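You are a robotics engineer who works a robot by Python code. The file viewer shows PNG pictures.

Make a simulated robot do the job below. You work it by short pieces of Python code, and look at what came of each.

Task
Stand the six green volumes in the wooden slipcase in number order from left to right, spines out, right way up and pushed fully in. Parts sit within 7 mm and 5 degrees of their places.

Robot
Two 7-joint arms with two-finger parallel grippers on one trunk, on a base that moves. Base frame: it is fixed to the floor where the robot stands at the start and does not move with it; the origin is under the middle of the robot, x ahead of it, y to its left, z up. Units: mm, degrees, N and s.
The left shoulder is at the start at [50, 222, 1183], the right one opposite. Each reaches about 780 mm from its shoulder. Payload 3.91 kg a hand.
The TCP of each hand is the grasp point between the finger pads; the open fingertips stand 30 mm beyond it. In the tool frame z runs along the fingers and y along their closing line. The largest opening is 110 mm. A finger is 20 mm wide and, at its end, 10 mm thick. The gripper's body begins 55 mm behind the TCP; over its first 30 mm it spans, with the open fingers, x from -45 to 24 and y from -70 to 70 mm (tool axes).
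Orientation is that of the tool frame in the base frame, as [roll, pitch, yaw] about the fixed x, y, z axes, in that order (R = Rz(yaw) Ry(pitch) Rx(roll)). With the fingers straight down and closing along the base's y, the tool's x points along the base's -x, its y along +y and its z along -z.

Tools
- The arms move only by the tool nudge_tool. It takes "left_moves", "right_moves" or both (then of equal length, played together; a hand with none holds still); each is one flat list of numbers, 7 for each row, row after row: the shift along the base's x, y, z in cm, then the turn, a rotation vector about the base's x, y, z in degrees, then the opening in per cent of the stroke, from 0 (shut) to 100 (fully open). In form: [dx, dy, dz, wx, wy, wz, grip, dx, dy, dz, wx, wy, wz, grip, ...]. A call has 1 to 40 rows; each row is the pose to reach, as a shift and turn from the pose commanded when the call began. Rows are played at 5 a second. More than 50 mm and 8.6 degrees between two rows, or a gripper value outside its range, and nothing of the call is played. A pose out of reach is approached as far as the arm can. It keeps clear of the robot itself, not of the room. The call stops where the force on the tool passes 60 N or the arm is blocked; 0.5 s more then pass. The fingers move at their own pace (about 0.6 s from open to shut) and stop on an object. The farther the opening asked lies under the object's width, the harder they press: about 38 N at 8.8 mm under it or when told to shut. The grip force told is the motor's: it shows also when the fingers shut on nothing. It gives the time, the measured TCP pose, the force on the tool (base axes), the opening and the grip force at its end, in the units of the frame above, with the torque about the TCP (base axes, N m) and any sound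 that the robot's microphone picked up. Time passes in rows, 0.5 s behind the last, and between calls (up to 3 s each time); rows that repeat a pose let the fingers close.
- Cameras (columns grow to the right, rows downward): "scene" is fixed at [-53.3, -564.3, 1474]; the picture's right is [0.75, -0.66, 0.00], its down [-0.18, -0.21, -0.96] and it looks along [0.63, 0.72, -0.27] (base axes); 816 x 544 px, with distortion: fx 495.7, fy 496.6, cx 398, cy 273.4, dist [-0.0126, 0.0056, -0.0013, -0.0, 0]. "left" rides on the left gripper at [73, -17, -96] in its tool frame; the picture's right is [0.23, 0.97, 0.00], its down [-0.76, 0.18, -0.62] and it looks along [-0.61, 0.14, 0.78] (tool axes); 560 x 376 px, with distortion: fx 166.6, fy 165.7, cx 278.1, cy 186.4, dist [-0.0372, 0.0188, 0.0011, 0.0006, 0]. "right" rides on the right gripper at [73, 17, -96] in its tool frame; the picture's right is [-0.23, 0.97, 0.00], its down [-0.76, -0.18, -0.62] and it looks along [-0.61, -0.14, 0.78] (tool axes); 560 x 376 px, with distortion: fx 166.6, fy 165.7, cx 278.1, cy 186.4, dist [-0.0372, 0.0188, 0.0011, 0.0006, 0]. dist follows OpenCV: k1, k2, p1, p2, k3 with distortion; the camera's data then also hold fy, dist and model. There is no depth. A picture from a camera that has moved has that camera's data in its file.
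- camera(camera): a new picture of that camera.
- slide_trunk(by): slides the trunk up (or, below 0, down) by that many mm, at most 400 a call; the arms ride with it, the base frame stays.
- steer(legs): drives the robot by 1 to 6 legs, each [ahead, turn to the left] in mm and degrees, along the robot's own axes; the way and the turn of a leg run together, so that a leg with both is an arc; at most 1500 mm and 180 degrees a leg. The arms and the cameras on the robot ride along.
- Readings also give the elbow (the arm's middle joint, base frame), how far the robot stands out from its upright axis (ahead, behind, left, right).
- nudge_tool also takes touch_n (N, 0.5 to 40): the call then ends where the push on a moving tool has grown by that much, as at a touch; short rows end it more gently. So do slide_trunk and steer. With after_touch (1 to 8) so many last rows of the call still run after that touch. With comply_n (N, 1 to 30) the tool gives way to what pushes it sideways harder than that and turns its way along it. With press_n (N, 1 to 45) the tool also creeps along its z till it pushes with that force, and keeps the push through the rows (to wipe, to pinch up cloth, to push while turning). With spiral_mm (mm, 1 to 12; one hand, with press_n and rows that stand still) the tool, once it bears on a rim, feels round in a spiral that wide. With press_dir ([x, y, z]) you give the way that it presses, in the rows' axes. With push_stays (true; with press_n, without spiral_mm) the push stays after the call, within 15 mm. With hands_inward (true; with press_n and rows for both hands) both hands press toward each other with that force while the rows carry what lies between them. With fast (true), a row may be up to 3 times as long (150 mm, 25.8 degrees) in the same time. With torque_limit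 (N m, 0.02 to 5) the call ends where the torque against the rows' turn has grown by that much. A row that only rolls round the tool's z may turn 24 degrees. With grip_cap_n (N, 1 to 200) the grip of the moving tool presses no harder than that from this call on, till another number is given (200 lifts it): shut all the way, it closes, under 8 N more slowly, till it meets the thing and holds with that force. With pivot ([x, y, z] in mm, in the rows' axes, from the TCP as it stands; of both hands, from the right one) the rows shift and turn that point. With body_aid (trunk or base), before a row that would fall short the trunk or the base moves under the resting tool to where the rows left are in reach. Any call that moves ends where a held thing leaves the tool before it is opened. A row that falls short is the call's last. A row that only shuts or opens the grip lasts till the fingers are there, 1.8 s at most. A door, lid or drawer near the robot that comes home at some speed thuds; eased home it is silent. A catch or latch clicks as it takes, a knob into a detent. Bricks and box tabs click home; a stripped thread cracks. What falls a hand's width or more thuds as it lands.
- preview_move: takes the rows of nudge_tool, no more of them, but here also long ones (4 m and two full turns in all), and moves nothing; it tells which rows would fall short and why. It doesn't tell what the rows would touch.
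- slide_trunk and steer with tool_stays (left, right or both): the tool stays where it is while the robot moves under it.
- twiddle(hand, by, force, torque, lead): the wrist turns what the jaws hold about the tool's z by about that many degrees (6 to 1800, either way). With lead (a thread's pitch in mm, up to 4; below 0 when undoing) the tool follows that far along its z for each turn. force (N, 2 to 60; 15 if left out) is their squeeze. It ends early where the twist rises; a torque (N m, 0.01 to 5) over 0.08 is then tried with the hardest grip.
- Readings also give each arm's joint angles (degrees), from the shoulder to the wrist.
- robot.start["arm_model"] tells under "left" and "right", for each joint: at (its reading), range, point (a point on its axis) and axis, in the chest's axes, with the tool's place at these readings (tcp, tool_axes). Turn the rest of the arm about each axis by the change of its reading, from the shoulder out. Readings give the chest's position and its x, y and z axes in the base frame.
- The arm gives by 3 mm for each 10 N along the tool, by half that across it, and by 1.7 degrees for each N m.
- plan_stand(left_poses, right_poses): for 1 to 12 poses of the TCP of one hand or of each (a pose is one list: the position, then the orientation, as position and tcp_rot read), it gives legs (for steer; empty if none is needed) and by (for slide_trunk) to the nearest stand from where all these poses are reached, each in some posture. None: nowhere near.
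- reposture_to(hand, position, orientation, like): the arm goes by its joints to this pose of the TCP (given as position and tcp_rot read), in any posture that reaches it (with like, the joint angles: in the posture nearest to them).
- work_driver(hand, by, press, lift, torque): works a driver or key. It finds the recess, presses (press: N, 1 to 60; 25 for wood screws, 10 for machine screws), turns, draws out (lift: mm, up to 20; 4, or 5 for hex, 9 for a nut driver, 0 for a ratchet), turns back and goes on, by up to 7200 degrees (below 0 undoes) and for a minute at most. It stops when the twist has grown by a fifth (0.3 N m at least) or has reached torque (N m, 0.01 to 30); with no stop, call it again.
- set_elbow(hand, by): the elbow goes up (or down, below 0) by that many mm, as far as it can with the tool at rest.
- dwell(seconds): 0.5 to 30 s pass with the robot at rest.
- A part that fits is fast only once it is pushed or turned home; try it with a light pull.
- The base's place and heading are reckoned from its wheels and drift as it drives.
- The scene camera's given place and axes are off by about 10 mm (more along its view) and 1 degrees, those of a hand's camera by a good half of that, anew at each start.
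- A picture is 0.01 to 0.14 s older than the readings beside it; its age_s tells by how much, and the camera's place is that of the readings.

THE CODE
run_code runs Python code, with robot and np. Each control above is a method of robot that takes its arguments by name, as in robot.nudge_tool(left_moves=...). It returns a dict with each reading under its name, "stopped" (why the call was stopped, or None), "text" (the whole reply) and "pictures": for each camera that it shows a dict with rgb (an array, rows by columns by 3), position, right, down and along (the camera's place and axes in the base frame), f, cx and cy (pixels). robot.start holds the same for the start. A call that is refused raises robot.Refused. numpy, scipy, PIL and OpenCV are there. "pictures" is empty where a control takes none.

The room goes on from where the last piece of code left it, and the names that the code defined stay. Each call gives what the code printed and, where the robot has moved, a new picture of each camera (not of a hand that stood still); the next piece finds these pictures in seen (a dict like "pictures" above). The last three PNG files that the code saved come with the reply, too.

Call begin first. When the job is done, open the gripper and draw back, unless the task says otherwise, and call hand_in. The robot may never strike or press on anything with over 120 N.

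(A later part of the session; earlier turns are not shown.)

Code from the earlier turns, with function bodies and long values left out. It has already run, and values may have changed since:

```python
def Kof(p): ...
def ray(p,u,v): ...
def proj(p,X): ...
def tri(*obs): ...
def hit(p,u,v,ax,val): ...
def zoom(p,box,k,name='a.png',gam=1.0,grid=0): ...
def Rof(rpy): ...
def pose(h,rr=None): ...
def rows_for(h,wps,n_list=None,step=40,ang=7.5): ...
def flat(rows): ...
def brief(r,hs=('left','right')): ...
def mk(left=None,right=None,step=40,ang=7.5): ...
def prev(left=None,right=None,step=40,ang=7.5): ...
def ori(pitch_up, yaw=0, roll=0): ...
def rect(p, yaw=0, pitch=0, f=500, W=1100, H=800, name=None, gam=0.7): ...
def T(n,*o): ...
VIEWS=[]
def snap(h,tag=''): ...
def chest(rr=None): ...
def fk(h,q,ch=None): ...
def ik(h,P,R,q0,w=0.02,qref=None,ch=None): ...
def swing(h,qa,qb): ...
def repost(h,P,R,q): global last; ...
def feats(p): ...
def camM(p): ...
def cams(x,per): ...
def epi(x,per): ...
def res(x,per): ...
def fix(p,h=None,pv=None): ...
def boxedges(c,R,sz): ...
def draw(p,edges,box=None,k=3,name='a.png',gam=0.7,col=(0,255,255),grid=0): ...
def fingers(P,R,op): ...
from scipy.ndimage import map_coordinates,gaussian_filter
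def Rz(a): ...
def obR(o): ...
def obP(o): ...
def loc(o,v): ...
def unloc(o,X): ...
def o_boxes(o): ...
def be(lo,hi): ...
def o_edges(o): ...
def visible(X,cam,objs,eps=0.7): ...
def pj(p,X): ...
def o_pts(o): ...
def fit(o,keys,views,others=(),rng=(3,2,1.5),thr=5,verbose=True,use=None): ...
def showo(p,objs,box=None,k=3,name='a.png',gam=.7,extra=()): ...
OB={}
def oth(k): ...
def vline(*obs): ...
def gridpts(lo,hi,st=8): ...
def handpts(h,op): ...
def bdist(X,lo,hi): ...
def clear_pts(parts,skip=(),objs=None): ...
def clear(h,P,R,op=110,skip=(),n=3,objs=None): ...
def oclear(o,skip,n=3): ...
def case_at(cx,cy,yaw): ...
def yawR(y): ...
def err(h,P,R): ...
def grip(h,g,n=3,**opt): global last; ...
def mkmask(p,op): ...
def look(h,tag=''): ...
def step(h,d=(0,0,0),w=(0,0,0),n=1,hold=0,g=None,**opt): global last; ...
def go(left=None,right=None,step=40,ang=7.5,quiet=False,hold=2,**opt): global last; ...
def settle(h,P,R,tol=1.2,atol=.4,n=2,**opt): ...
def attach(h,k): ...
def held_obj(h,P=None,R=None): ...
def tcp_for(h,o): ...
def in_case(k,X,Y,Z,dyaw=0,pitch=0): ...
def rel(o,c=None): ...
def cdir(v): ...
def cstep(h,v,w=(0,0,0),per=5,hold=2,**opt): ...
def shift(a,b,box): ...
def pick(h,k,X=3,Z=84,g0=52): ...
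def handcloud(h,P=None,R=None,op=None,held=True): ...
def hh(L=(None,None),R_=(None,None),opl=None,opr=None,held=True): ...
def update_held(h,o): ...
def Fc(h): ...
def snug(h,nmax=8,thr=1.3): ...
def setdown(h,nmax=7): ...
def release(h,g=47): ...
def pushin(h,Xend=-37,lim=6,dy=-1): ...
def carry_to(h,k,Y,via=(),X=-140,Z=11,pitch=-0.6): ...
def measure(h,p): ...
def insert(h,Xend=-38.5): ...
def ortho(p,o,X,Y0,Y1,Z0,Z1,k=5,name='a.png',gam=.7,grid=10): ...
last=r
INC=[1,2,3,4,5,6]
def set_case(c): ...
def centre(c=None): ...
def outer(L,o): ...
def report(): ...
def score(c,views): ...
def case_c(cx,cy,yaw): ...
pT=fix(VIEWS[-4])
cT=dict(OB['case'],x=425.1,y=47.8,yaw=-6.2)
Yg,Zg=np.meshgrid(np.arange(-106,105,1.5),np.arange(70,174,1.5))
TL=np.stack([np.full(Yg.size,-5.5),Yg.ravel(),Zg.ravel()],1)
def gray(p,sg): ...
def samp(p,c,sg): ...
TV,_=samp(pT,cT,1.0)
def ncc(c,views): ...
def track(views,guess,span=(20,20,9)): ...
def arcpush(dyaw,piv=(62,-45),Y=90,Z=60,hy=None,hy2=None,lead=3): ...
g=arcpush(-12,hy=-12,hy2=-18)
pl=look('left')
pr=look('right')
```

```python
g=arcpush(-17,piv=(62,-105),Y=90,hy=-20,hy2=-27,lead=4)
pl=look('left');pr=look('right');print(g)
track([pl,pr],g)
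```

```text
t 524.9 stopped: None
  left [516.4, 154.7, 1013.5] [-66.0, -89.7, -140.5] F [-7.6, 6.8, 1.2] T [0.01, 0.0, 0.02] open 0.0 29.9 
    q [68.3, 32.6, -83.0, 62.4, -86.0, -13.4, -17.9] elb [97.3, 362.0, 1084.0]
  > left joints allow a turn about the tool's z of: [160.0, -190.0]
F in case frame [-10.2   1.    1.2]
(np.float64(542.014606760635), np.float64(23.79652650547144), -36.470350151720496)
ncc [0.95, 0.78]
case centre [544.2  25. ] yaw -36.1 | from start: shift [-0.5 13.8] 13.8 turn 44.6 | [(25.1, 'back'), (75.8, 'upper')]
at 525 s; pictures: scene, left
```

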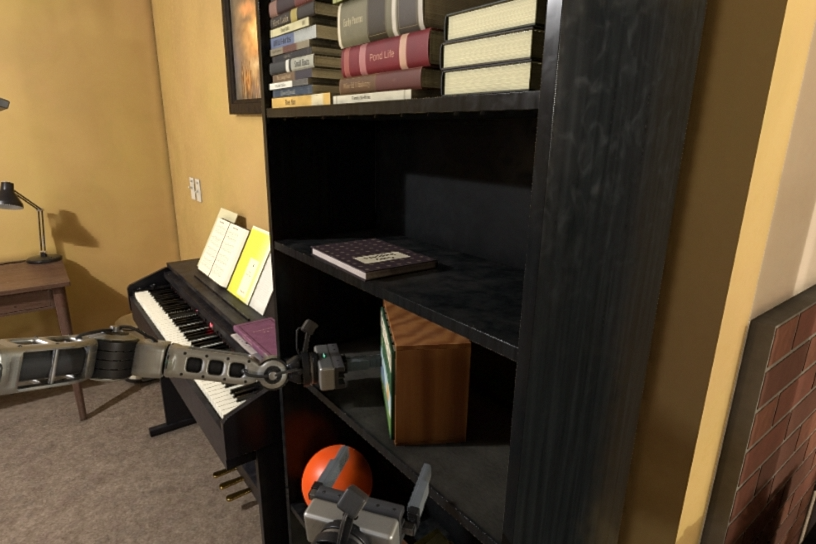

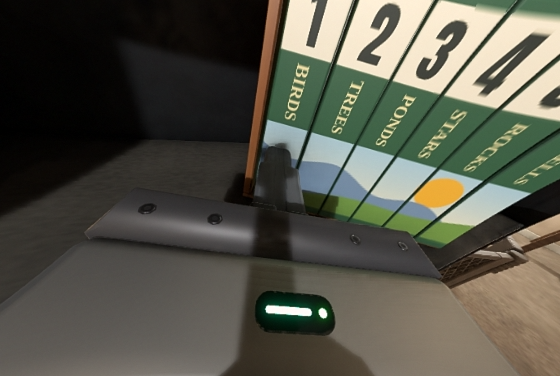

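```python
P,R=pose('left')
r=go(left=[(P+R.apply([0,0,-40]),R,0),([400,215,1030],ori(8,-35,180),100)],step=20,touch_n=8)
c=OB['case'];corner=loc(c,[125,-117.5,72]);print(corner)
Rr=yawR(30);ax=Rr.apply([0,0,1]);lf=np.array([-ax[1],ax[0],0])
Pc=corner-lf*10-ax*12
Pa_=Pc-lf*10
for P in(Pa_-ax*110+lf*0,Pa_-ax*50,Pa_,Pc): print(P,clear('right',P,Rr,0))
wr=[([390,-170,1030],ori(5,30,180),0),(Pa_-ax*50,Rr,0),(Pa_,Rr,0)]
print(clear('right',np.array(wr[0][0]),wr[0][1],110))
prev(right=wr,step=20)
```

```text
t 530.8 stopped: None
  left [401.8, 211.1, 1029.2] [2.4, -82.3, 142.2] F [-0.7, -0.1, -0.7] T [0.01, 0.04, -0.03] open 109.8 0.0 
    q [64.4, 57.1, -86.8, 89.7, -105.6, -25.9, 1.7] elb [13.7, 458.1, 1100.4]
  > left joints allow a turn about the tool's z of: [210.0, -170.0]
[ 525.5 -106.7 1025.2]
[ 429.8 -185.  1025.2] [(-2.4, 'body', 'rwall'), (23.3, 'cam', 'rwall'), (27.2, 'body', 'shelf')]
[ 481.8 -155.  1025.2] [(3.9, 'body', 'rwall'), (23.4, 'wrist', 'rwall'), (26.3, 'cam', 'rwall')]
[ 525.1 -130.  1025.2] [(10.6, 'tipB', 'case'), (11.0, 'fingB', 'case'), (19.4, 'fingB', 6)]
[ 520.1 -121.4 1025.2] [(1.7, 'tipB', 'case'), (6.9, 'fingB', 'case'), (10.6, 'tipA', 'case')]
[(26.5, 'fingA', 'rwall'), (29.2, 'body', 'rwall'), (29.8, 'body', 'shelf')]
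every row is in reach
at 531 s; pictures: scene, left
```

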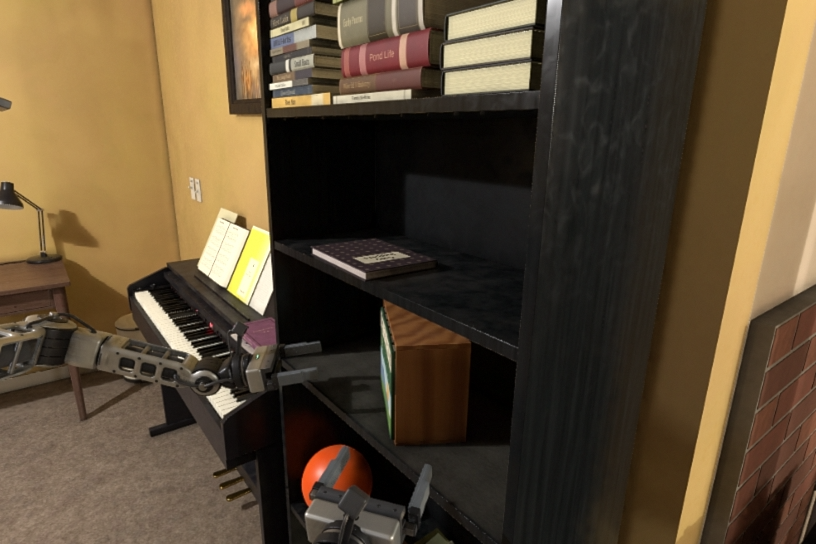

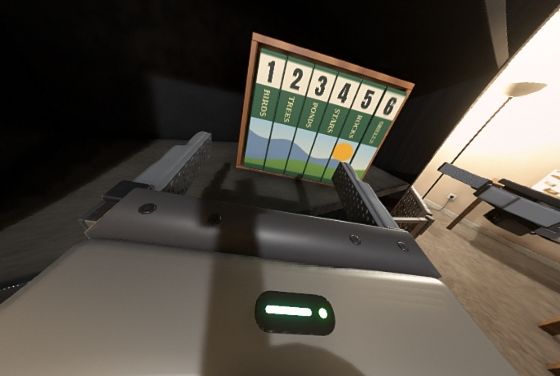

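```python
Rr=yawR(27);ax=Rr.apply([0,0,1]);lf=np.array([-ax[1],ax[0],0])
Pc=corner-lf*10-ax*12;Pa_=Pc-lf*9
wr=[([340,-125,1028],Rr,0),([430,-122,1026],Rr,0),([490,-132,1025],Rr,0),(Pa_,Rr,0)]
pp=pose('right')[0];mn=[]
for w in wr:
    for t in np.linspace(0,1,6): mn.append(clear('right',pp+(np.array(w[0])-pp)*t,Rr,0,n=1)[0])
    pp=np.array(w[0])
print(mn)
if min(m[0] for m in mn)>8:
    r=go(right=wr[:1],step=20,quiet=True)
    r=go(right=wr[1:],step=15,touch_n=6,hold=3)
    pr=look('right');showo(pr,list(OB.values()),(100,0,460,260),3,'a.png',extra=fingers(*pose('right'),0))
```

```text
[(97.8, 'tipA', 'shelf'), (92.1, 'tipA', 'shelf'), (86.7, 'tipA', 'shelf'), (81.7, 'tipA', 'shelf'), (77.2, 'tipA', 'shelf'), (73.2, 'tipA', 'shelf'), (73.2, 'tipA', 'shelf'), (63.0, 'body', 'shelf'), (47.7, 'body', 'shelf'), (34.9, 'body', 'shelf'), (28.5, 'body', 'shelf'), (28.0, 'body', 'shelf'), (28.0, 'body', 'shelf'), (27.8, 'body', 'shelf'), (26.4, 'tipB', 'case'), (21.0, 'tipB', 'case'), (15.5, 'tipB', 'case'), (10.1, 'tipB', 'case'), (10.1, 'tipB', 'case'), (5.6, 'tipB', 'case'), (1.9, 'tipB', 'case'), (4.5, 'tipB', 'case'), (7.2, 'tipB', 'case'), (9.6, 'tipB', 'case')]
at 531 s; pictures: none, as the robot has not moved
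```

```python
wr=[([340,-125,1028],Rr,0),([430,-128,1026],Rr,0),([480,-140,1025],Rr,0),([503,-143,1025],Rr,0),(Pa_-lf*2,Rr,0)]
pp=pose('right')[0];mn=[]
for w in wr:
    for t in np.linspace(0,1,6): mn.append(clear('right',pp+(np.array(w[0])-pp)*t,Rr,0,n=1)[0])
    pp=np.array(w[0])
print(sorted(mn)[:6],[clear('right',np.array(w[0]),Rr,0,skip=('case',6,5,'shelf'),n=1) for w in wr])
if min(m[0] for m in mn)>8:
    r=go(right=wr[:1],step=20,quiet=True)
    r=go(right=wr[1:],step=15,touch_n=6,hold=3)
    pr=look('right');showo(pr,list(OB.values()),(100,0,460,260),3,'a.png',extra=fingers(*pose('right'),0))
```

```text
[(11.2, 'fingB', 'case'), (11.8, 'tipB', 'case'), (12.0, 'tipB', 'case'), (12.2, 'tipB', 'case'), (12.4, 'tipB', 'case'), (14.0, 'tipB', 'case')] [[(98.0, 'body', 'rwall')], [(51.5, 'body', 'rwall')], [(22.6, 'body', 'rwall')], [(21.5, 'body', 'rwall')], [(33.2, 'wrist', 'rwall')]]
t 540.2 stopped: None
  right [526.0, -130.2, 1026.9] [-56.9, -89.9, -96.5] F [-0.9, -0.6, -1.4] T [-0.02, -0.04, 0.03] open 0.1 29.3 
    q [65.4, 26.9, -72.7, 59.2, -84.4, -7.2, -27.1] elb [100.5, -345.3, 1063.8]
  > right joints allow a turn about the tool's z of: [360.0, -160.0]
at 540 s; pictures: scene, right, a.png
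```

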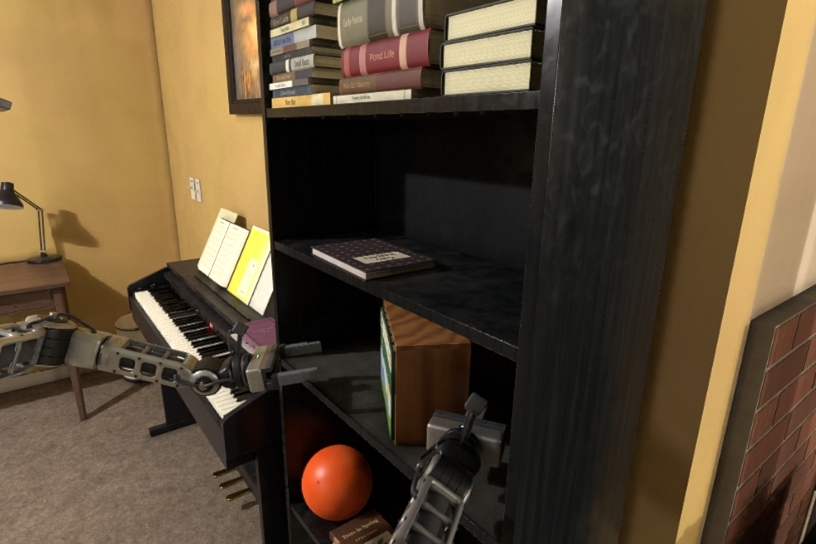

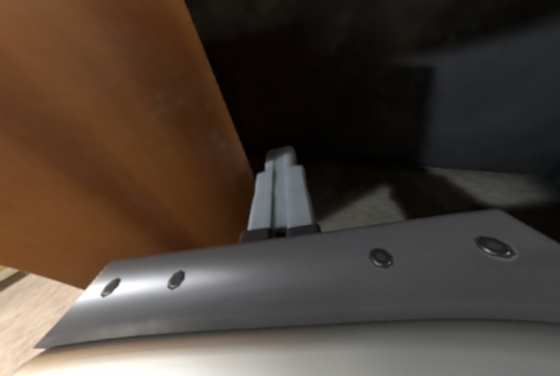

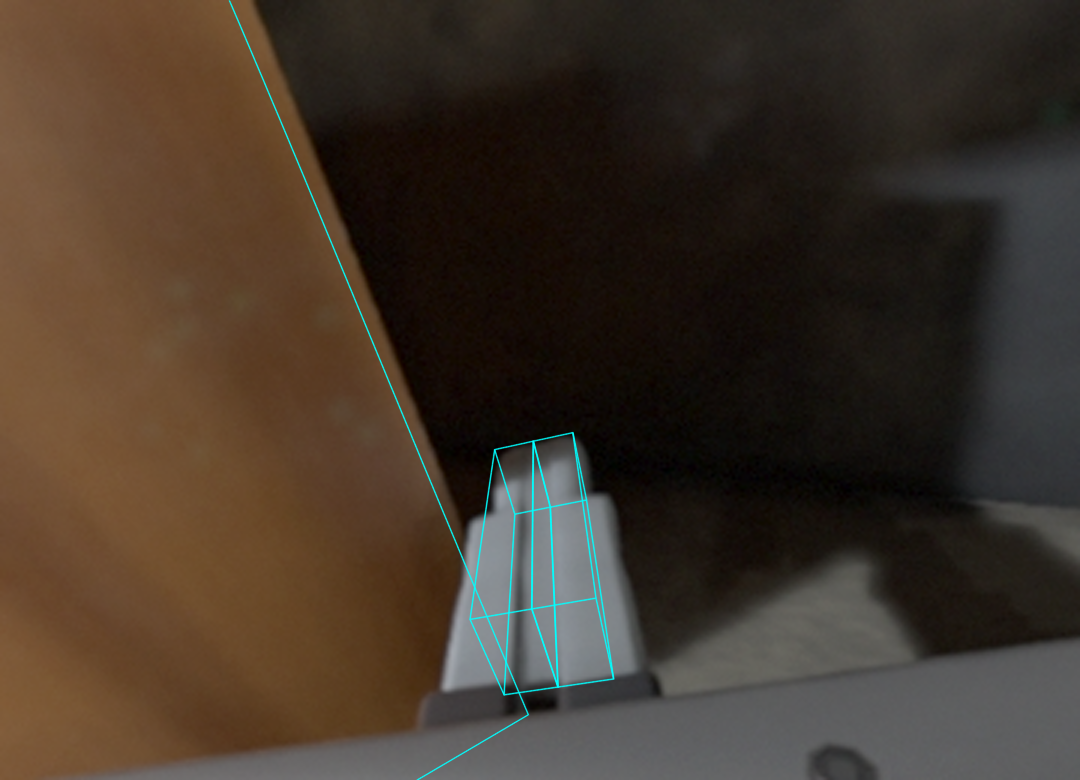

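```python
r=step('right',lf*14,n=7,touch_n=3,hold=1);brief(r,['right'])
def cornerpush(dyaw,piv=(100,112)):
    c=OB['case'];cn=loc(c,[125,-117.5,72]);pv=loc(c,[piv[0],piv[1],72]);P,R=pose('right')
    n=int(np.ceil(abs(dyaw)));wps=[(P+(pv+Rz(dyaw*i/n)@(cn-pv)-cn)+lf*2*min(1,i/2),R) for i in range(1,n+1)]
    r=go(right=wps,step=6,touch_n=28,hold=3)
    cc=pv+Rz(dyaw)@(loc(c,[62.5,0,72])-pv);return (cc[0],cc[1],c['yaw']+dyaw)
g=cornerpush(-10)
pl=look('left');pr=look('right');print(g)
track([pl],g)
showo(pl,list(OB.values()),(180,0,460,220),4,'a.png')
```

```text
t 542.1 stopped: None
  right [519.2, -120.7, 1025.9] [-178.5, -90.0, 24.9] F [1.6, -2.5, -0.3] T [-0.03, 0.0, -0.06] open 0.1 29.0 
    q [67.4, 27.7, -78.0, 62.3, -67.3, -10.9, -40.5] elb [102.0, -345.2, 1071.0]
  > right joints allow a turn about the tool's z of: [360.0, -170.0]
t 544.9 stopped: None
  right [487.5, -106.8, 1025.4] [172.5, -89.9, 32.7] F [1.0, -15.9, -1.6] T [0.1, 0.04, -0.28] open 0.1 28.7 
    q [72.0, 31.8, -89.4, 74.1, -46.1, -21.9, -54.5] elb [98.0, -361.8, 1093.3]
  > right joints allow a turn about the tool's z of: [360.0, -160.0]
(np.float64(533.8079209723564), np.float64(42.80051951118344), -46.1025691721911)
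ncc [0.98]
case centre [534.6  32.7] yaw -43.5 | from start: shift [-10.1  21.5] 23.7 turn 37.2 | [(27.5, 'back'), (75.8, 'upper')]
at 545 s; pictures: scene, right, a.png
```

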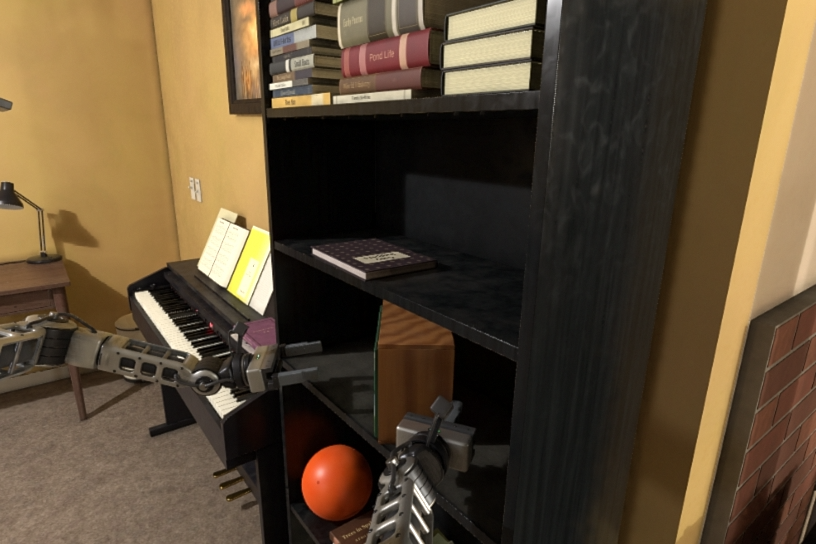

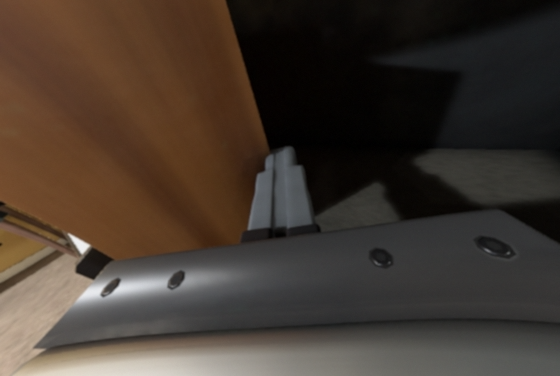

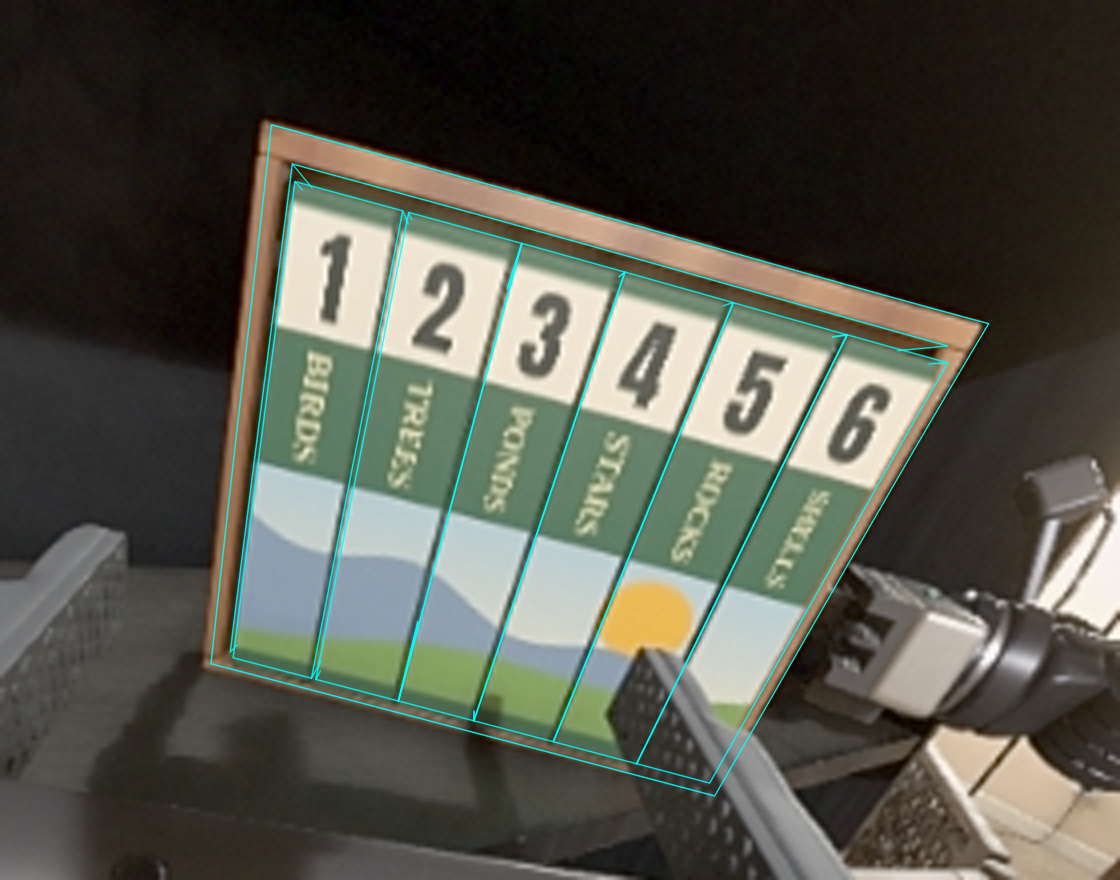

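```python
g=cornerpush(-10,piv=(55,112))
pl=look('left');pr=look('right');print(g)
track([pl],g)
showo(pl,list(OB.values()),(180,0,460,220),4,'a.png')
```

```text
t 547.7 stopped: None
  right [450.4, -80.2, 1025.5] [103.0, -89.9, 102.7] F [-1.2, -11.8, 0.5] T [0.12, 0.02, -0.16] open 0.1 28.9 
    q [73.3, 33.3, -93.6, 84.7, -37.8, -30.4, -62.0] elb [94.5, -371.4, 1097.9]
  > right joints allow a turn about the tool's z of: [340.0, -150.0]
(np.float64(520.6977862977617), np.float64(46.429550071596395), -53.47760499783729)
ncc [0.97]
case centre [520.   54.1] yaw -54.0 | from start: shift [-24.8  42.9] 49.5 turn 26.7 | [(36.3, 'back'), (75.8, 'upper')]
at 548 s; pictures: scene, right, a.png
```

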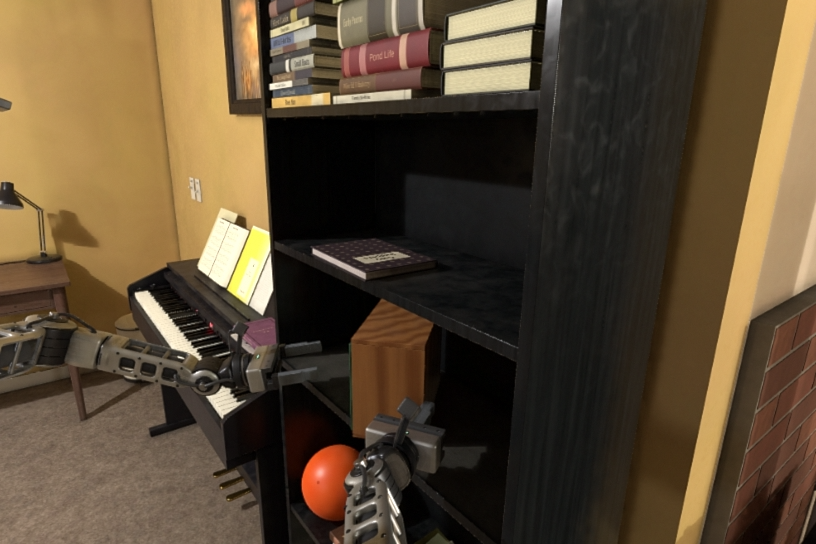

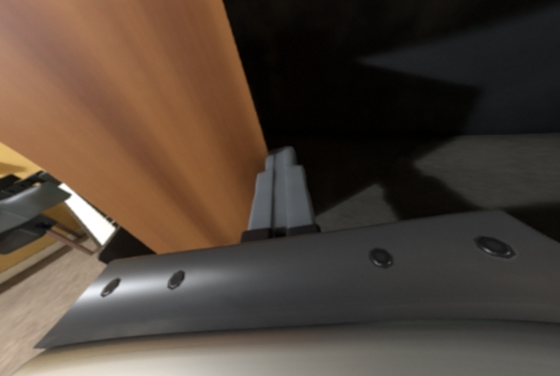

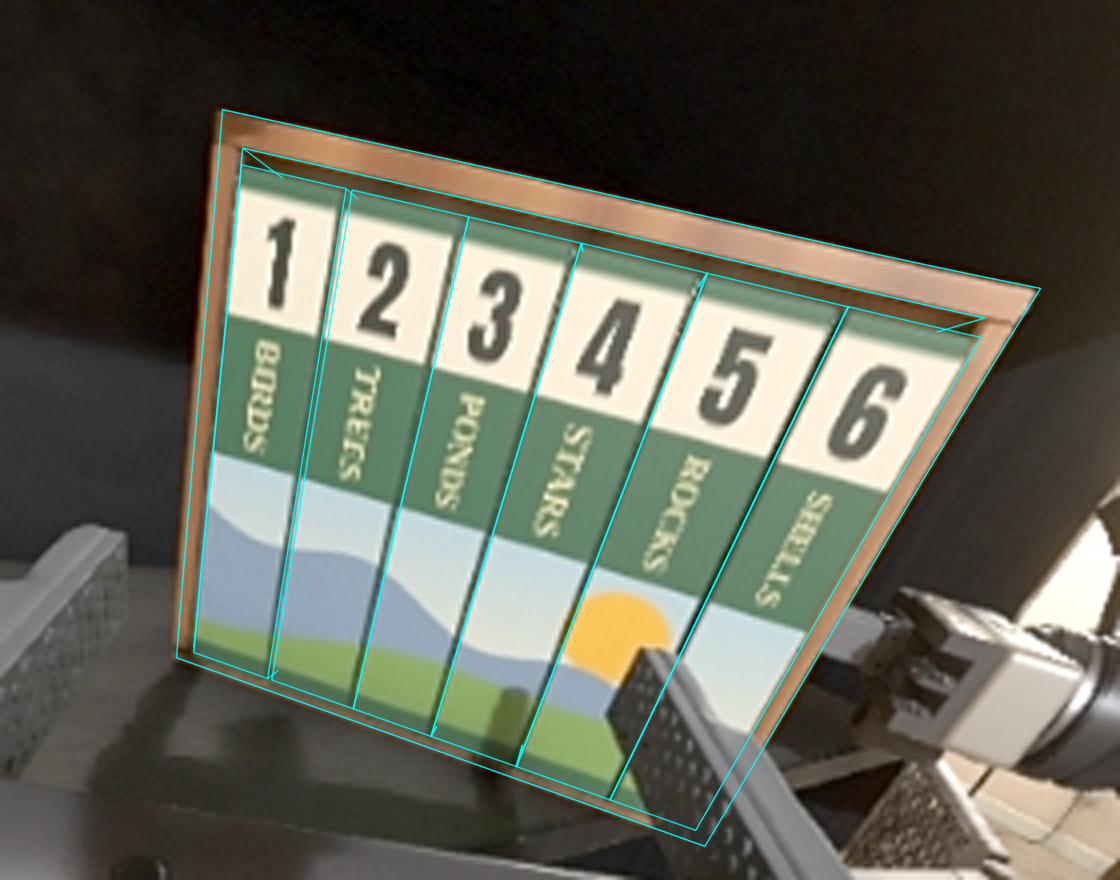

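```python
P,R=pose('right')
r=go(right=[(P-lf*22,R),([400,-135,1028],R),([310,-150,1035],ori(5,30,180))],step=15,touch_n=30,quiet=True)
step('right',g=100,hold=2)
c=OB['case']
def tcp_tip(tip,y): return tip-yawR(y).apply([0,0,30])
hy=-50
Pp=tcp_tip(loc(c,[-18,22,60]),hy);Rp=yawR(hy)
print(Pp,clear('left',Pp,Rp,0,n=4))
step('left',g=0,hold=3)
wl=[(Pp+cdir([-35,0,8]),Rp,0),(Pp,Rp,0)]
prev(left=wl+[(Pp+cdir([50,0,0]),Rp,0)],step=20)
r=go(left=wl,step=15,touch_n=6,hold=3)
r=cstep('left',(12+22,0,0),per=3,touch_n=32,hold=3)
pl=look('left');pr=look('right')
track([pl],(530,38,-55))
```

```text
[ 471.1  155.1 1013.2] [(12.3, 'tipA', 3), (13.0, 'tipB', 3), (13.7, 'tipB', 2), (15.2, 'body', 'shelf')]
every row is in reach
t 563.1 stopped: None
  left [469.1, 152.9, 1013.3] [-65.5, -89.7, -164.4] F [-1.1, -0.7, 0.1] T [0.03, -0.02, 0.01] open 0.0 26.8 
    q [81.8, 36.6, -110.2, 59.6, -132.9, -36.1, 43.8] elb [97.5, 383.4, 1129.8]
  > left joints allow a turn about the tool's z of: [230.0, -130.0]
cstep (34, 0, 0) -> None TCP in case [-25.5  24.5  60.1] F [-24.2   1.6   2. ] T [-0.03, 0.02, -0.04] open 0.0
ncc [0.94]
case centre [525.3  49.8] yaw -57.5 | from start: shift [-19.4  38.6] 43.2 turn 23.2 | [(29.1, 'back'), (75.8, 'upper')]
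at 566 s; pictures: scene, right, left
```

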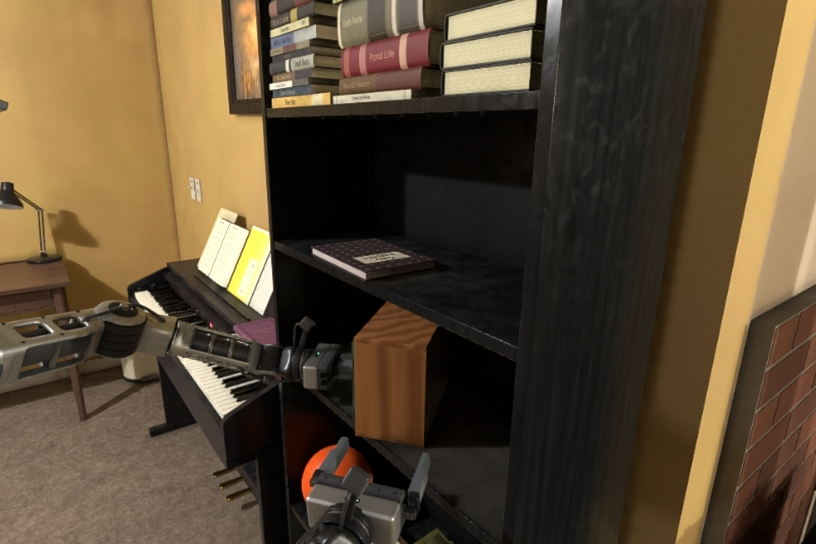

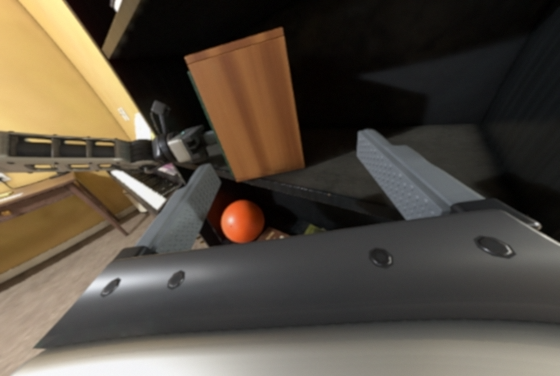

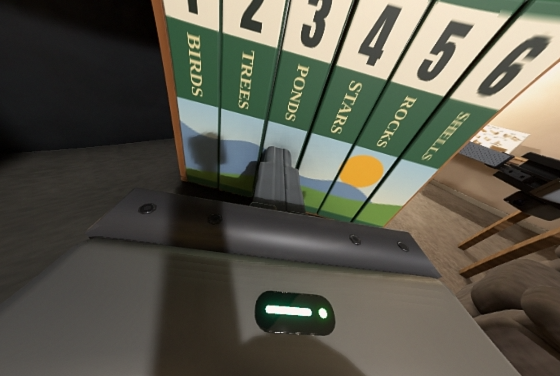

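```python
c=OB['case']
P,R=pose('left')
hy=-54
Pp=tcp_tip(loc(c,[-16,-14,60]),hy);Rp=yawR(hy)
r=go(left=[(P+cdir([-20,0,0]),R,0),(Pp,Rp,0)],step=10,hold=3)
r=cstep('left',(10+10+14,0,0),per=3,touch_n=36,hold=3)
pl=look('left');pr=look('right')
track([pl],(532,38,-57))
```

```text
t 568.4 stopped: None
  left [458.1, 119.5, 1013.4] [-67.7, -89.9, -166.8] F [0.8, 3.5, 0.3] T [0.0, -0.02, 0.05] open 0.0 27.0 
    q [82.6, 34.6, -111.3, 61.2, -134.0, -37.1, 44.6] elb [103.5, 372.9, 1132.9]
  > left joints allow a turn about the tool's z of: [230.0, -130.0]
cstep (34, 0, 0) -> None TCP in case [ -9.4 -20.3  59.6] F [-21.2  -5.    1.6] T [-0.03, 0.03, -0.08] open 0.0
ncc [0.9]
case centre [539.   32.1] yaw -53.8 | from start: shift [-5.7 20.8] 21.6 turn 26.9 | [(15.6, 'back'), (75.8, 'upper')]
at 572 s; pictures: scene, left
```

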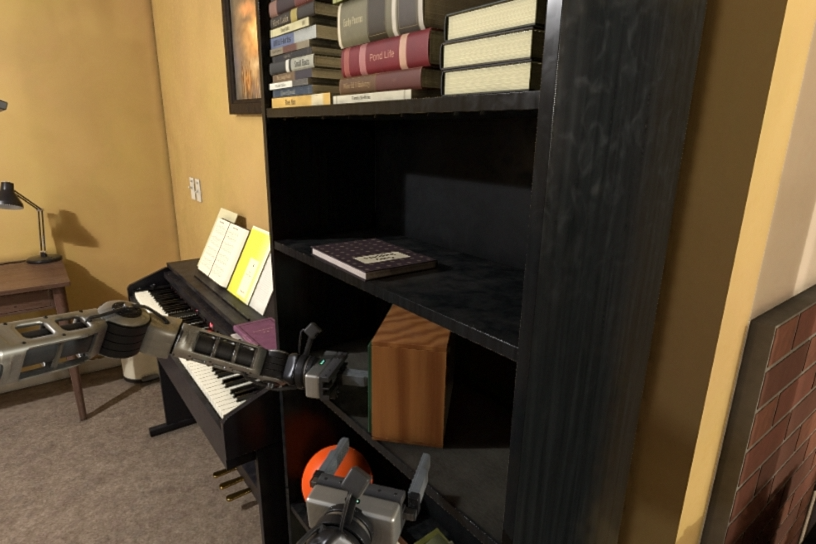

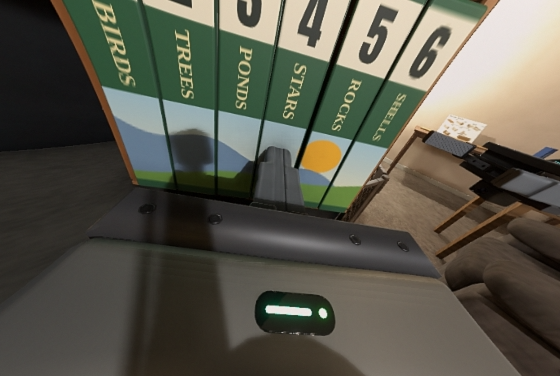

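```python
c=OB['case']
P,R=pose('left')
hy=-45
Pp=tcp_tip(loc(c,[-18,52,60]),hy);Rp=yawR(hy)
print(clear('left',Pp,Rp,0,n=4,skip=(1,2,3)))
r=go(left=[(P+cdir([-28,0,0]),R,0)],step=10,quiet=True)
r=go(left=[(Pp+cdir([-8,0,0]),Rp,0),(Pp,Rp,0)],step=10,hold=3,touch_n=5)
r=cstep('left',(12+6+12,2,0),per=3,touch_n=26,hold=3)
pl=look('left')
track([pl],(543,26,-57))
```

```text
[(15.2, 'body', 'shelf'), (15.2, 'wrist', 'shelf'), (45.1, 'tipA', 'case'), (45.1, 'tipA', 4)]
t 576.4 stopped: None
  left [513.1, 149.3, 1011.8] [165.5, -89.7, -30.8] F [-0.9, 0.1, 0.2] T [0.01, 0.02, 0.03] open 0.0 26.9 
    q [81.0, 27.9, -111.1, 45.3, -131.6, -36.3, 48.1] elb [119.6, 342.5, 1124.2]
  > left joints allow a turn about the tool's z of: [230.0, -130.0]
cstep (30, 2, 0) -> None TCP in case [-28.6  54.1  60. ] F [-17.3  -0.6   2.5] T [-0.03, -0.05, -0.06] open 0.0
ncc [0.93]
case centre [542.6  30.4] yaw -55.8 | from start: shift [-2.2 19.1] 19.3 turn 24.9 | [(11.0, 'back'), (75.8, 'upper')]
at 579 s; pictures: scene, left
```

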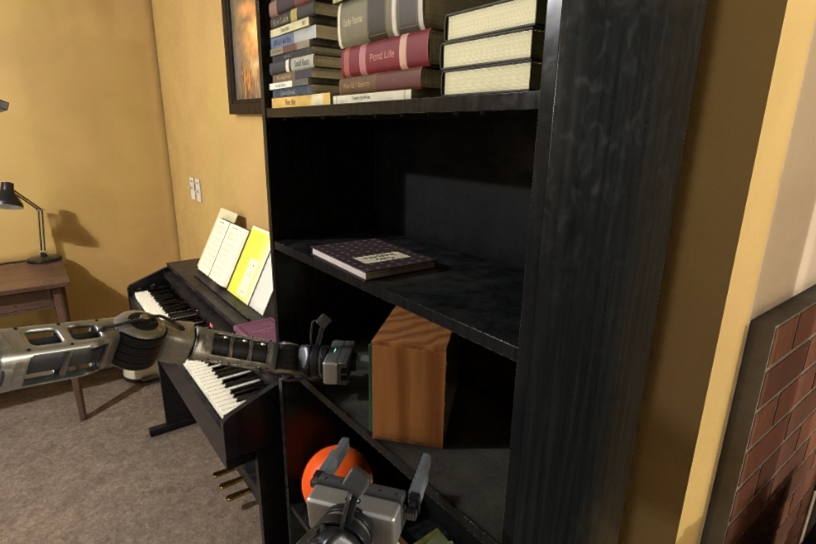

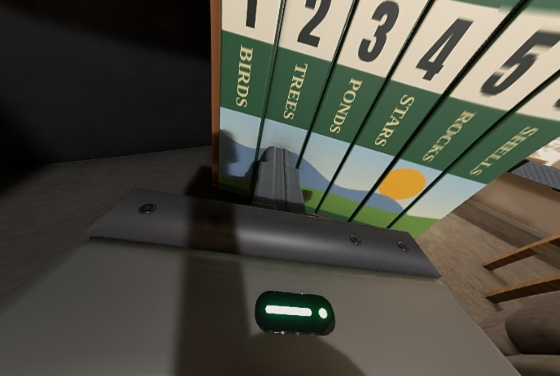

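```python
r=cstep('left',(5,.5,0),per=2,touch_n=10,hold=3)
P,R=pose('left')
r=go(left=[(P+R.apply([0,0,-45]),R,0)],step=15,quiet=True)
FV=[]
for w in [([440,190,1030],ori(8,-55,180),100),([375,150,1030],ori(8,-50,180),100),([330,230,1050],ori(8,-35,180),100)]:
    print(clear('left',np.array(w[0]),w[1],110,n=1))
    r=go(left=[w],quiet=True,hold=5,step=20);FV.append(look('left'))
pr=look('right')
for p in FV: track([p],(544,28,-57),span=(10,10,5))
track(FV,(544,28,-57),span=(10,10,5))
ce=fit(OB['case'],['x','y','yaw'],[pr]+FV,[OB[k] for k in INC],rng=(2,1.5,1.2),use=outer);print(centre(ce))
ortho(FV[0],OB['case'],-5,-135,135,-15,205,k=4)
showo(pr,list(OB.values()),(140,0,360,220),4,'b.png')
```

```text
cstep (5, 0.5, 0) -> stopped in row 4 (left hand): the force on the tool changed by as much as was asked; the commanded pose now lies on the row's line, as far along as the tool got TCP in case [-29.8  50.8  57.9] F [ 0.1  0.8 -0.1] T [0.01, -0.01, 0.04] open 0.0
[(17.1, 'body', 'shelf')]
[(42.8, 'body', 'shelf')]
[(101.3, 'tipB', 'shelf')]
ncc [0.94]
case centre [546.1  27.4] yaw -57.0 | from start: shift [ 1.3 16.2] 16.3 turn 23.7 | [(6.8, 'back'), (75.8, 'upper')]
ncc [0.93]
case centre [549.1  27. ] yaw -54.3 | from start: shift [ 4.4 15.8] 16.4 turn 26.4 | [(4.9, 'back'), (75.8, 'upper')]
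ncc [0.96]
case centre [549.1  28.1] yaw -54.1 | from start: shift [ 4.4 16.9] 17.5 turn 26.6 | [(5.0, 'back'), (75.8, 'upper')]
ncc [0.94, 0.92, 0.96]
case centre [547.6  27.5] yaw -55.3 | from start: shift [ 2.9 16.3] 16.5 turn 25.3 | [(5.9, 'back'), (75.8, 'upper')]
{'x': 512.0, 'y': 77.3, 'z': 953.2, 'yaw': -55.3, 'd': 124.5, 'w': 235, 'h': 188, 't': 8, 'pitch': 0, 'roll': 0} n 180 med 0.28
[547.5  25.9]
at 588 s; pictures: scene, left, a.png, b.png
```

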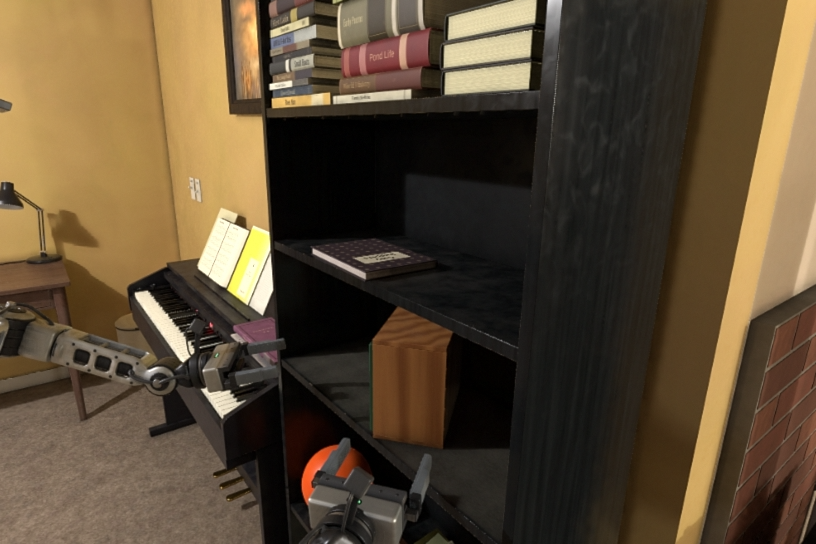

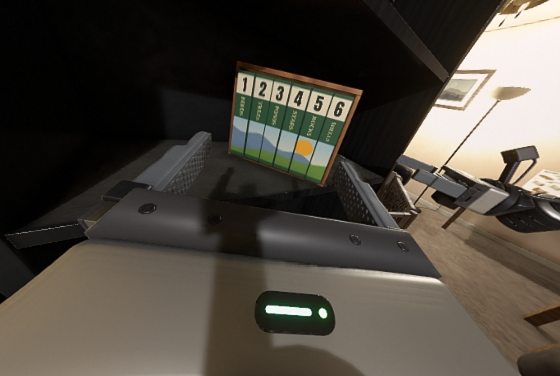

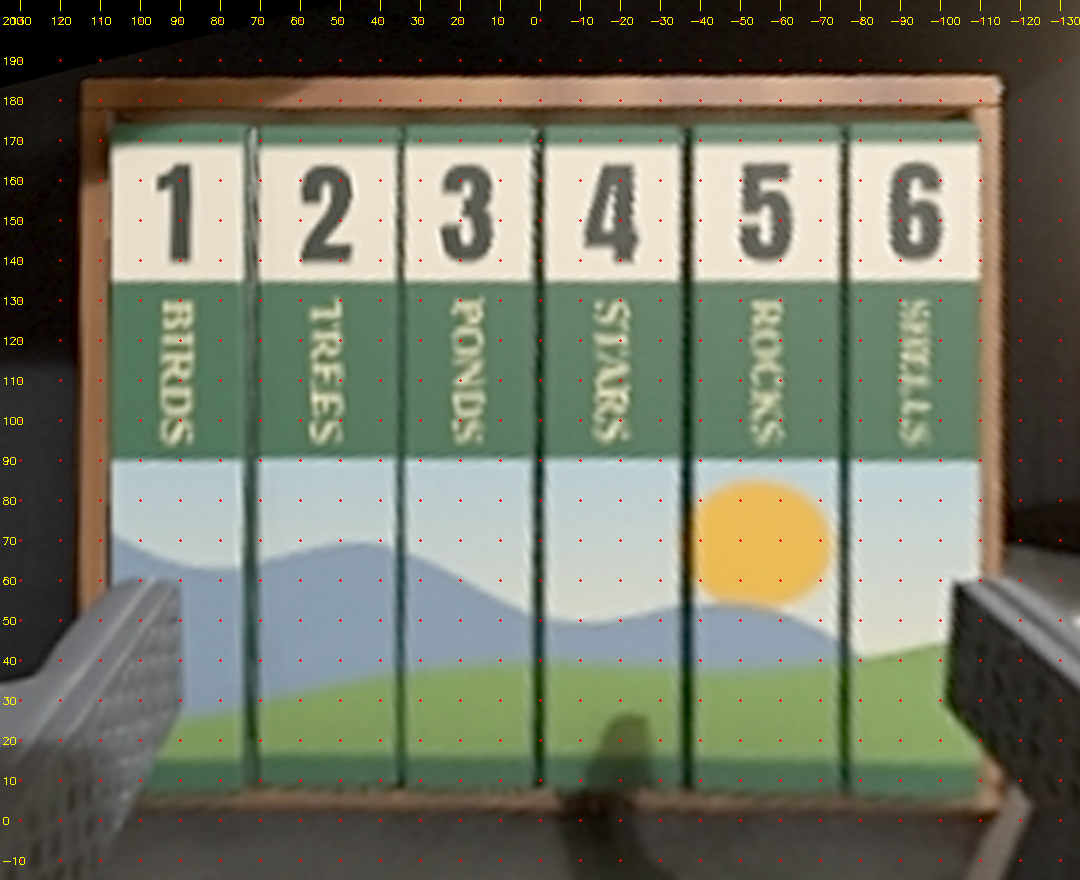

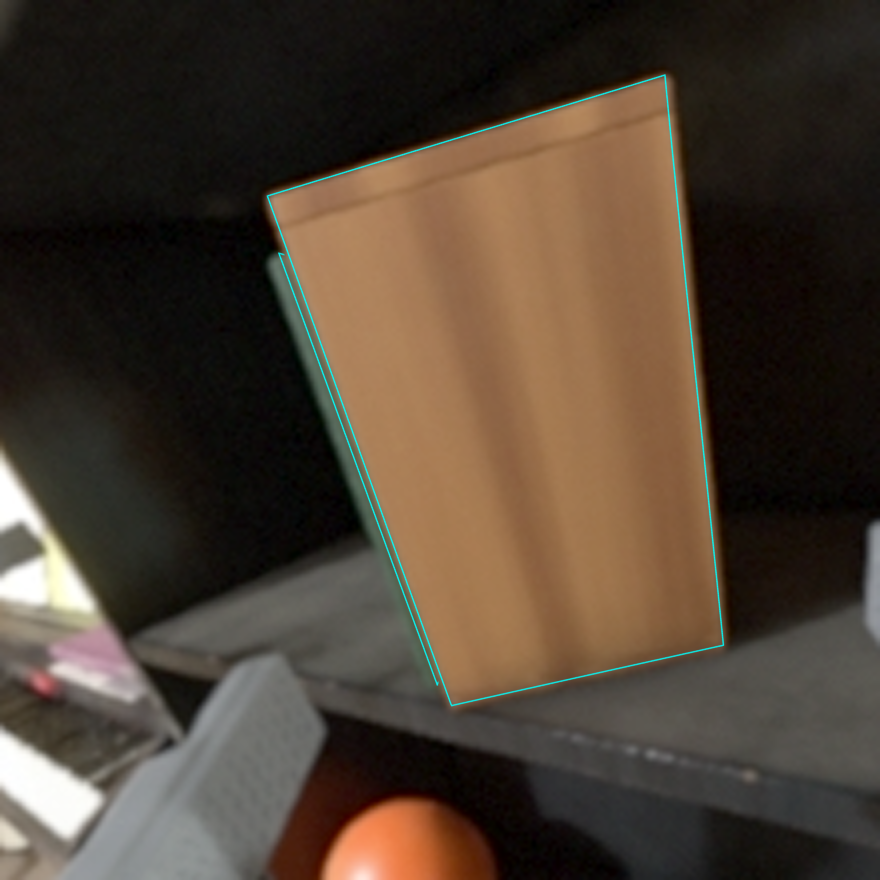

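```python
set_case(ce);c=OB['case']
corner=loc(c,[125,-117.5,72]);print(corner)
Rr=yawR(27);ax=Rr.apply([0,0,1]);lf=np.array([-ax[1],ax[0],0])
Pa_=corner-lf*22-ax*10
wr=[([350,-135,1028],Rr,0),([430,-140,1026],Rr,0),(Pa_-ax*25-lf*3,Rr,0),(Pa_,Rr,0)]
pp=pose('right')[0];mn=[]
for w in wr:
    for t in np.linspace(0,1,6): mn.append(clear('right',pp+(np.array(w[0])-pp)*t,Rr,0,n=1)[0])
    pp=np.array(w[0])
print(sorted(mn)[:4],[clear('right',np.array(w[0]),Rr,0,skip=('case',6,5,'shelf'),n=1) for w in wr])
if min(m[0] for m in mn)>8:
    r=go(right=wr[:1],step=20,quiet=True)
    r=go(right=wr[1:],step=15,touch_n=6,hold=3)
    if not r['stopped']:
        r=step('right',lf*18,n=9,touch_n=3,hold=1);brief(r,['right'])
        print('corner in tool',pose('right')[1].inv().apply(corner-pose('right')[0]))
```

```text
[ 486.5  -92.4 1025.2]
[(10.2, 'fingB', 'case'), (13.1, 'tipB', 'case'), (13.7, 'tipB', 'case'), (14.3, 'tipB', 'case')] [[(83.9, 'body', 'rwall')], [(40.8, 'body', 'rwall')], [(33.1, 'body', 'rwall')], [(46.6, 'body', 'rwall')]]
t 595.6 stopped: None
  right [487.2, -118.7, 1027.0] [-115.5, -89.8, -37.5] F [0.5, 0.5, -0.3] T [0.01, 0.0, 0.01] open 0.0 29.0 
    q [69.4, 33.7, -84.5, 73.8, -52.2, -16.9, -51.2] elb [90.8, -373.7, 1082.5]
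  > right joints allow a turn about the tool's z of: [360.0, -160.0]
t 598.5 stopped: stopped in row 10 (right hand): the force on the tool changed by as much as was asked; the commanded pose now lies on the row's line, as far along as the tool got
  right [481.2, -104.8, 1025.3] [-115.5, -89.8, -37.6] F [-0.2, -0.5, -0.6] T [0.01, 0.01, 0.02] open 0.0 29.3 
    q [70.3, 32.9, -86.9, 75.6, -48.2, -19.7, -54.2] elb [90.9, -368.6, 1088.1]
  > right joints allow a turn about the tool's z of: [360.0, -160.0]
  > stopped in row 10 (right hand): the force on the tool changed by as much as was asked; the commanded pose now lies on the row's line, as far along as the tool got
corner in tool [-0.1 -8.6 10.4]
at 598 s; pictures: scene, right
```

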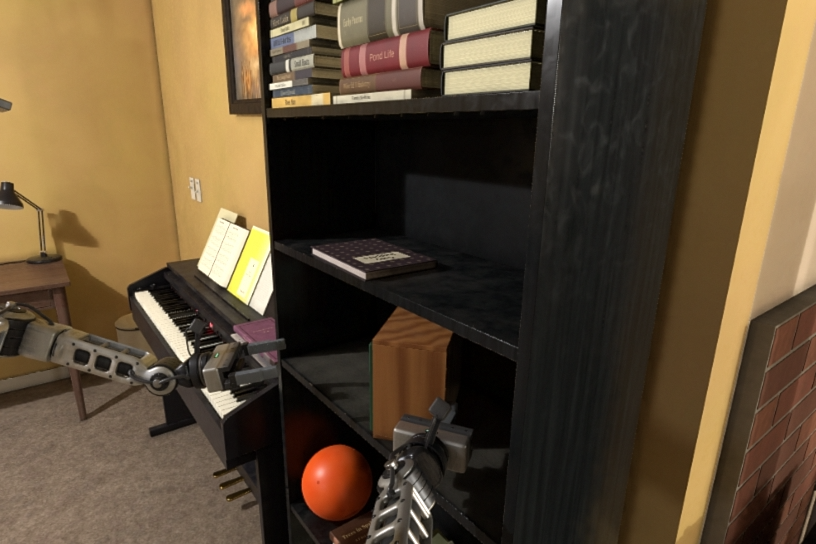

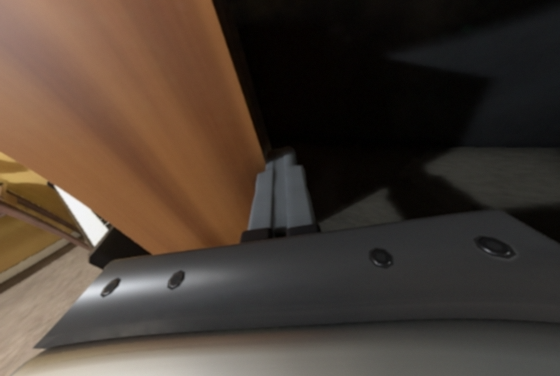

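```python
g=cornerpush(-5.3,piv=(60,112))
P,R=pose('right')
r=go(right=[(P-lf*22,R),([410,-135,1028],R)],step=10,quiet=True)
RV=[]
for w in [([340,-150,1040],ori(8,25,180),100),([320,-40,1040],ori(8,5,180),100)]:
    r=go(right=[w],quiet=True,hold=5,step=25);RV.append(look('right'))
pl=look('left')
track([pl],g,span=(12,12,5))
ce=fit(OB['case'],['x','y','yaw'],RV+[pl],[OB[k] for k in INC],rng=(3,2,1.5,1.2),use=outer);set_case(ce);report()
showo(RV[0],list(OB.values()),(140,0,380,220),4,'a.png');showo(RV[1],list(OB.values()),(140,0,380,220),4,'b.png')
```

```text
t 600.4 stopped: None
  right [464.4, -92.6, 1023.7] [-109.6, -89.7, -44.1] F [1.8, -8.1, -0.9] T [0.0, 0.03, -0.03] open 0.0 29.4 
    q [71.8, 33.4, -90.4, 80.5, -41.6, -25.2, -59.2] elb [94.7, -372.2, 1094.1]
  > right joints allow a turn about the tool's z of: [350.0, -150.0]
ncc [0.96]
case centre [544.9  34.3] yaw -58.4 | from start: shift [ 0.1 23. ] 23.0 turn 22.3 | [(8.0, 'back'), (75.8, 'upper')]
{'x': 510.9, 'y': 84.6, 'z': 953.2, 'yaw': -61.0, 'd': 124.5, 'w': 235, 'h': 188, 't': 8, 'pitch': 0, 'roll': 0} n 199 med 0.26
case centre [541.2  29.9] yaw -61.0 | from start: shift [-3.5 18.7] 19.0 turn 19.6 | [(10.5, 'back'), (75.8, 'upper')]
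at 607 s; pictures: scene, right, a.png, b.png
```

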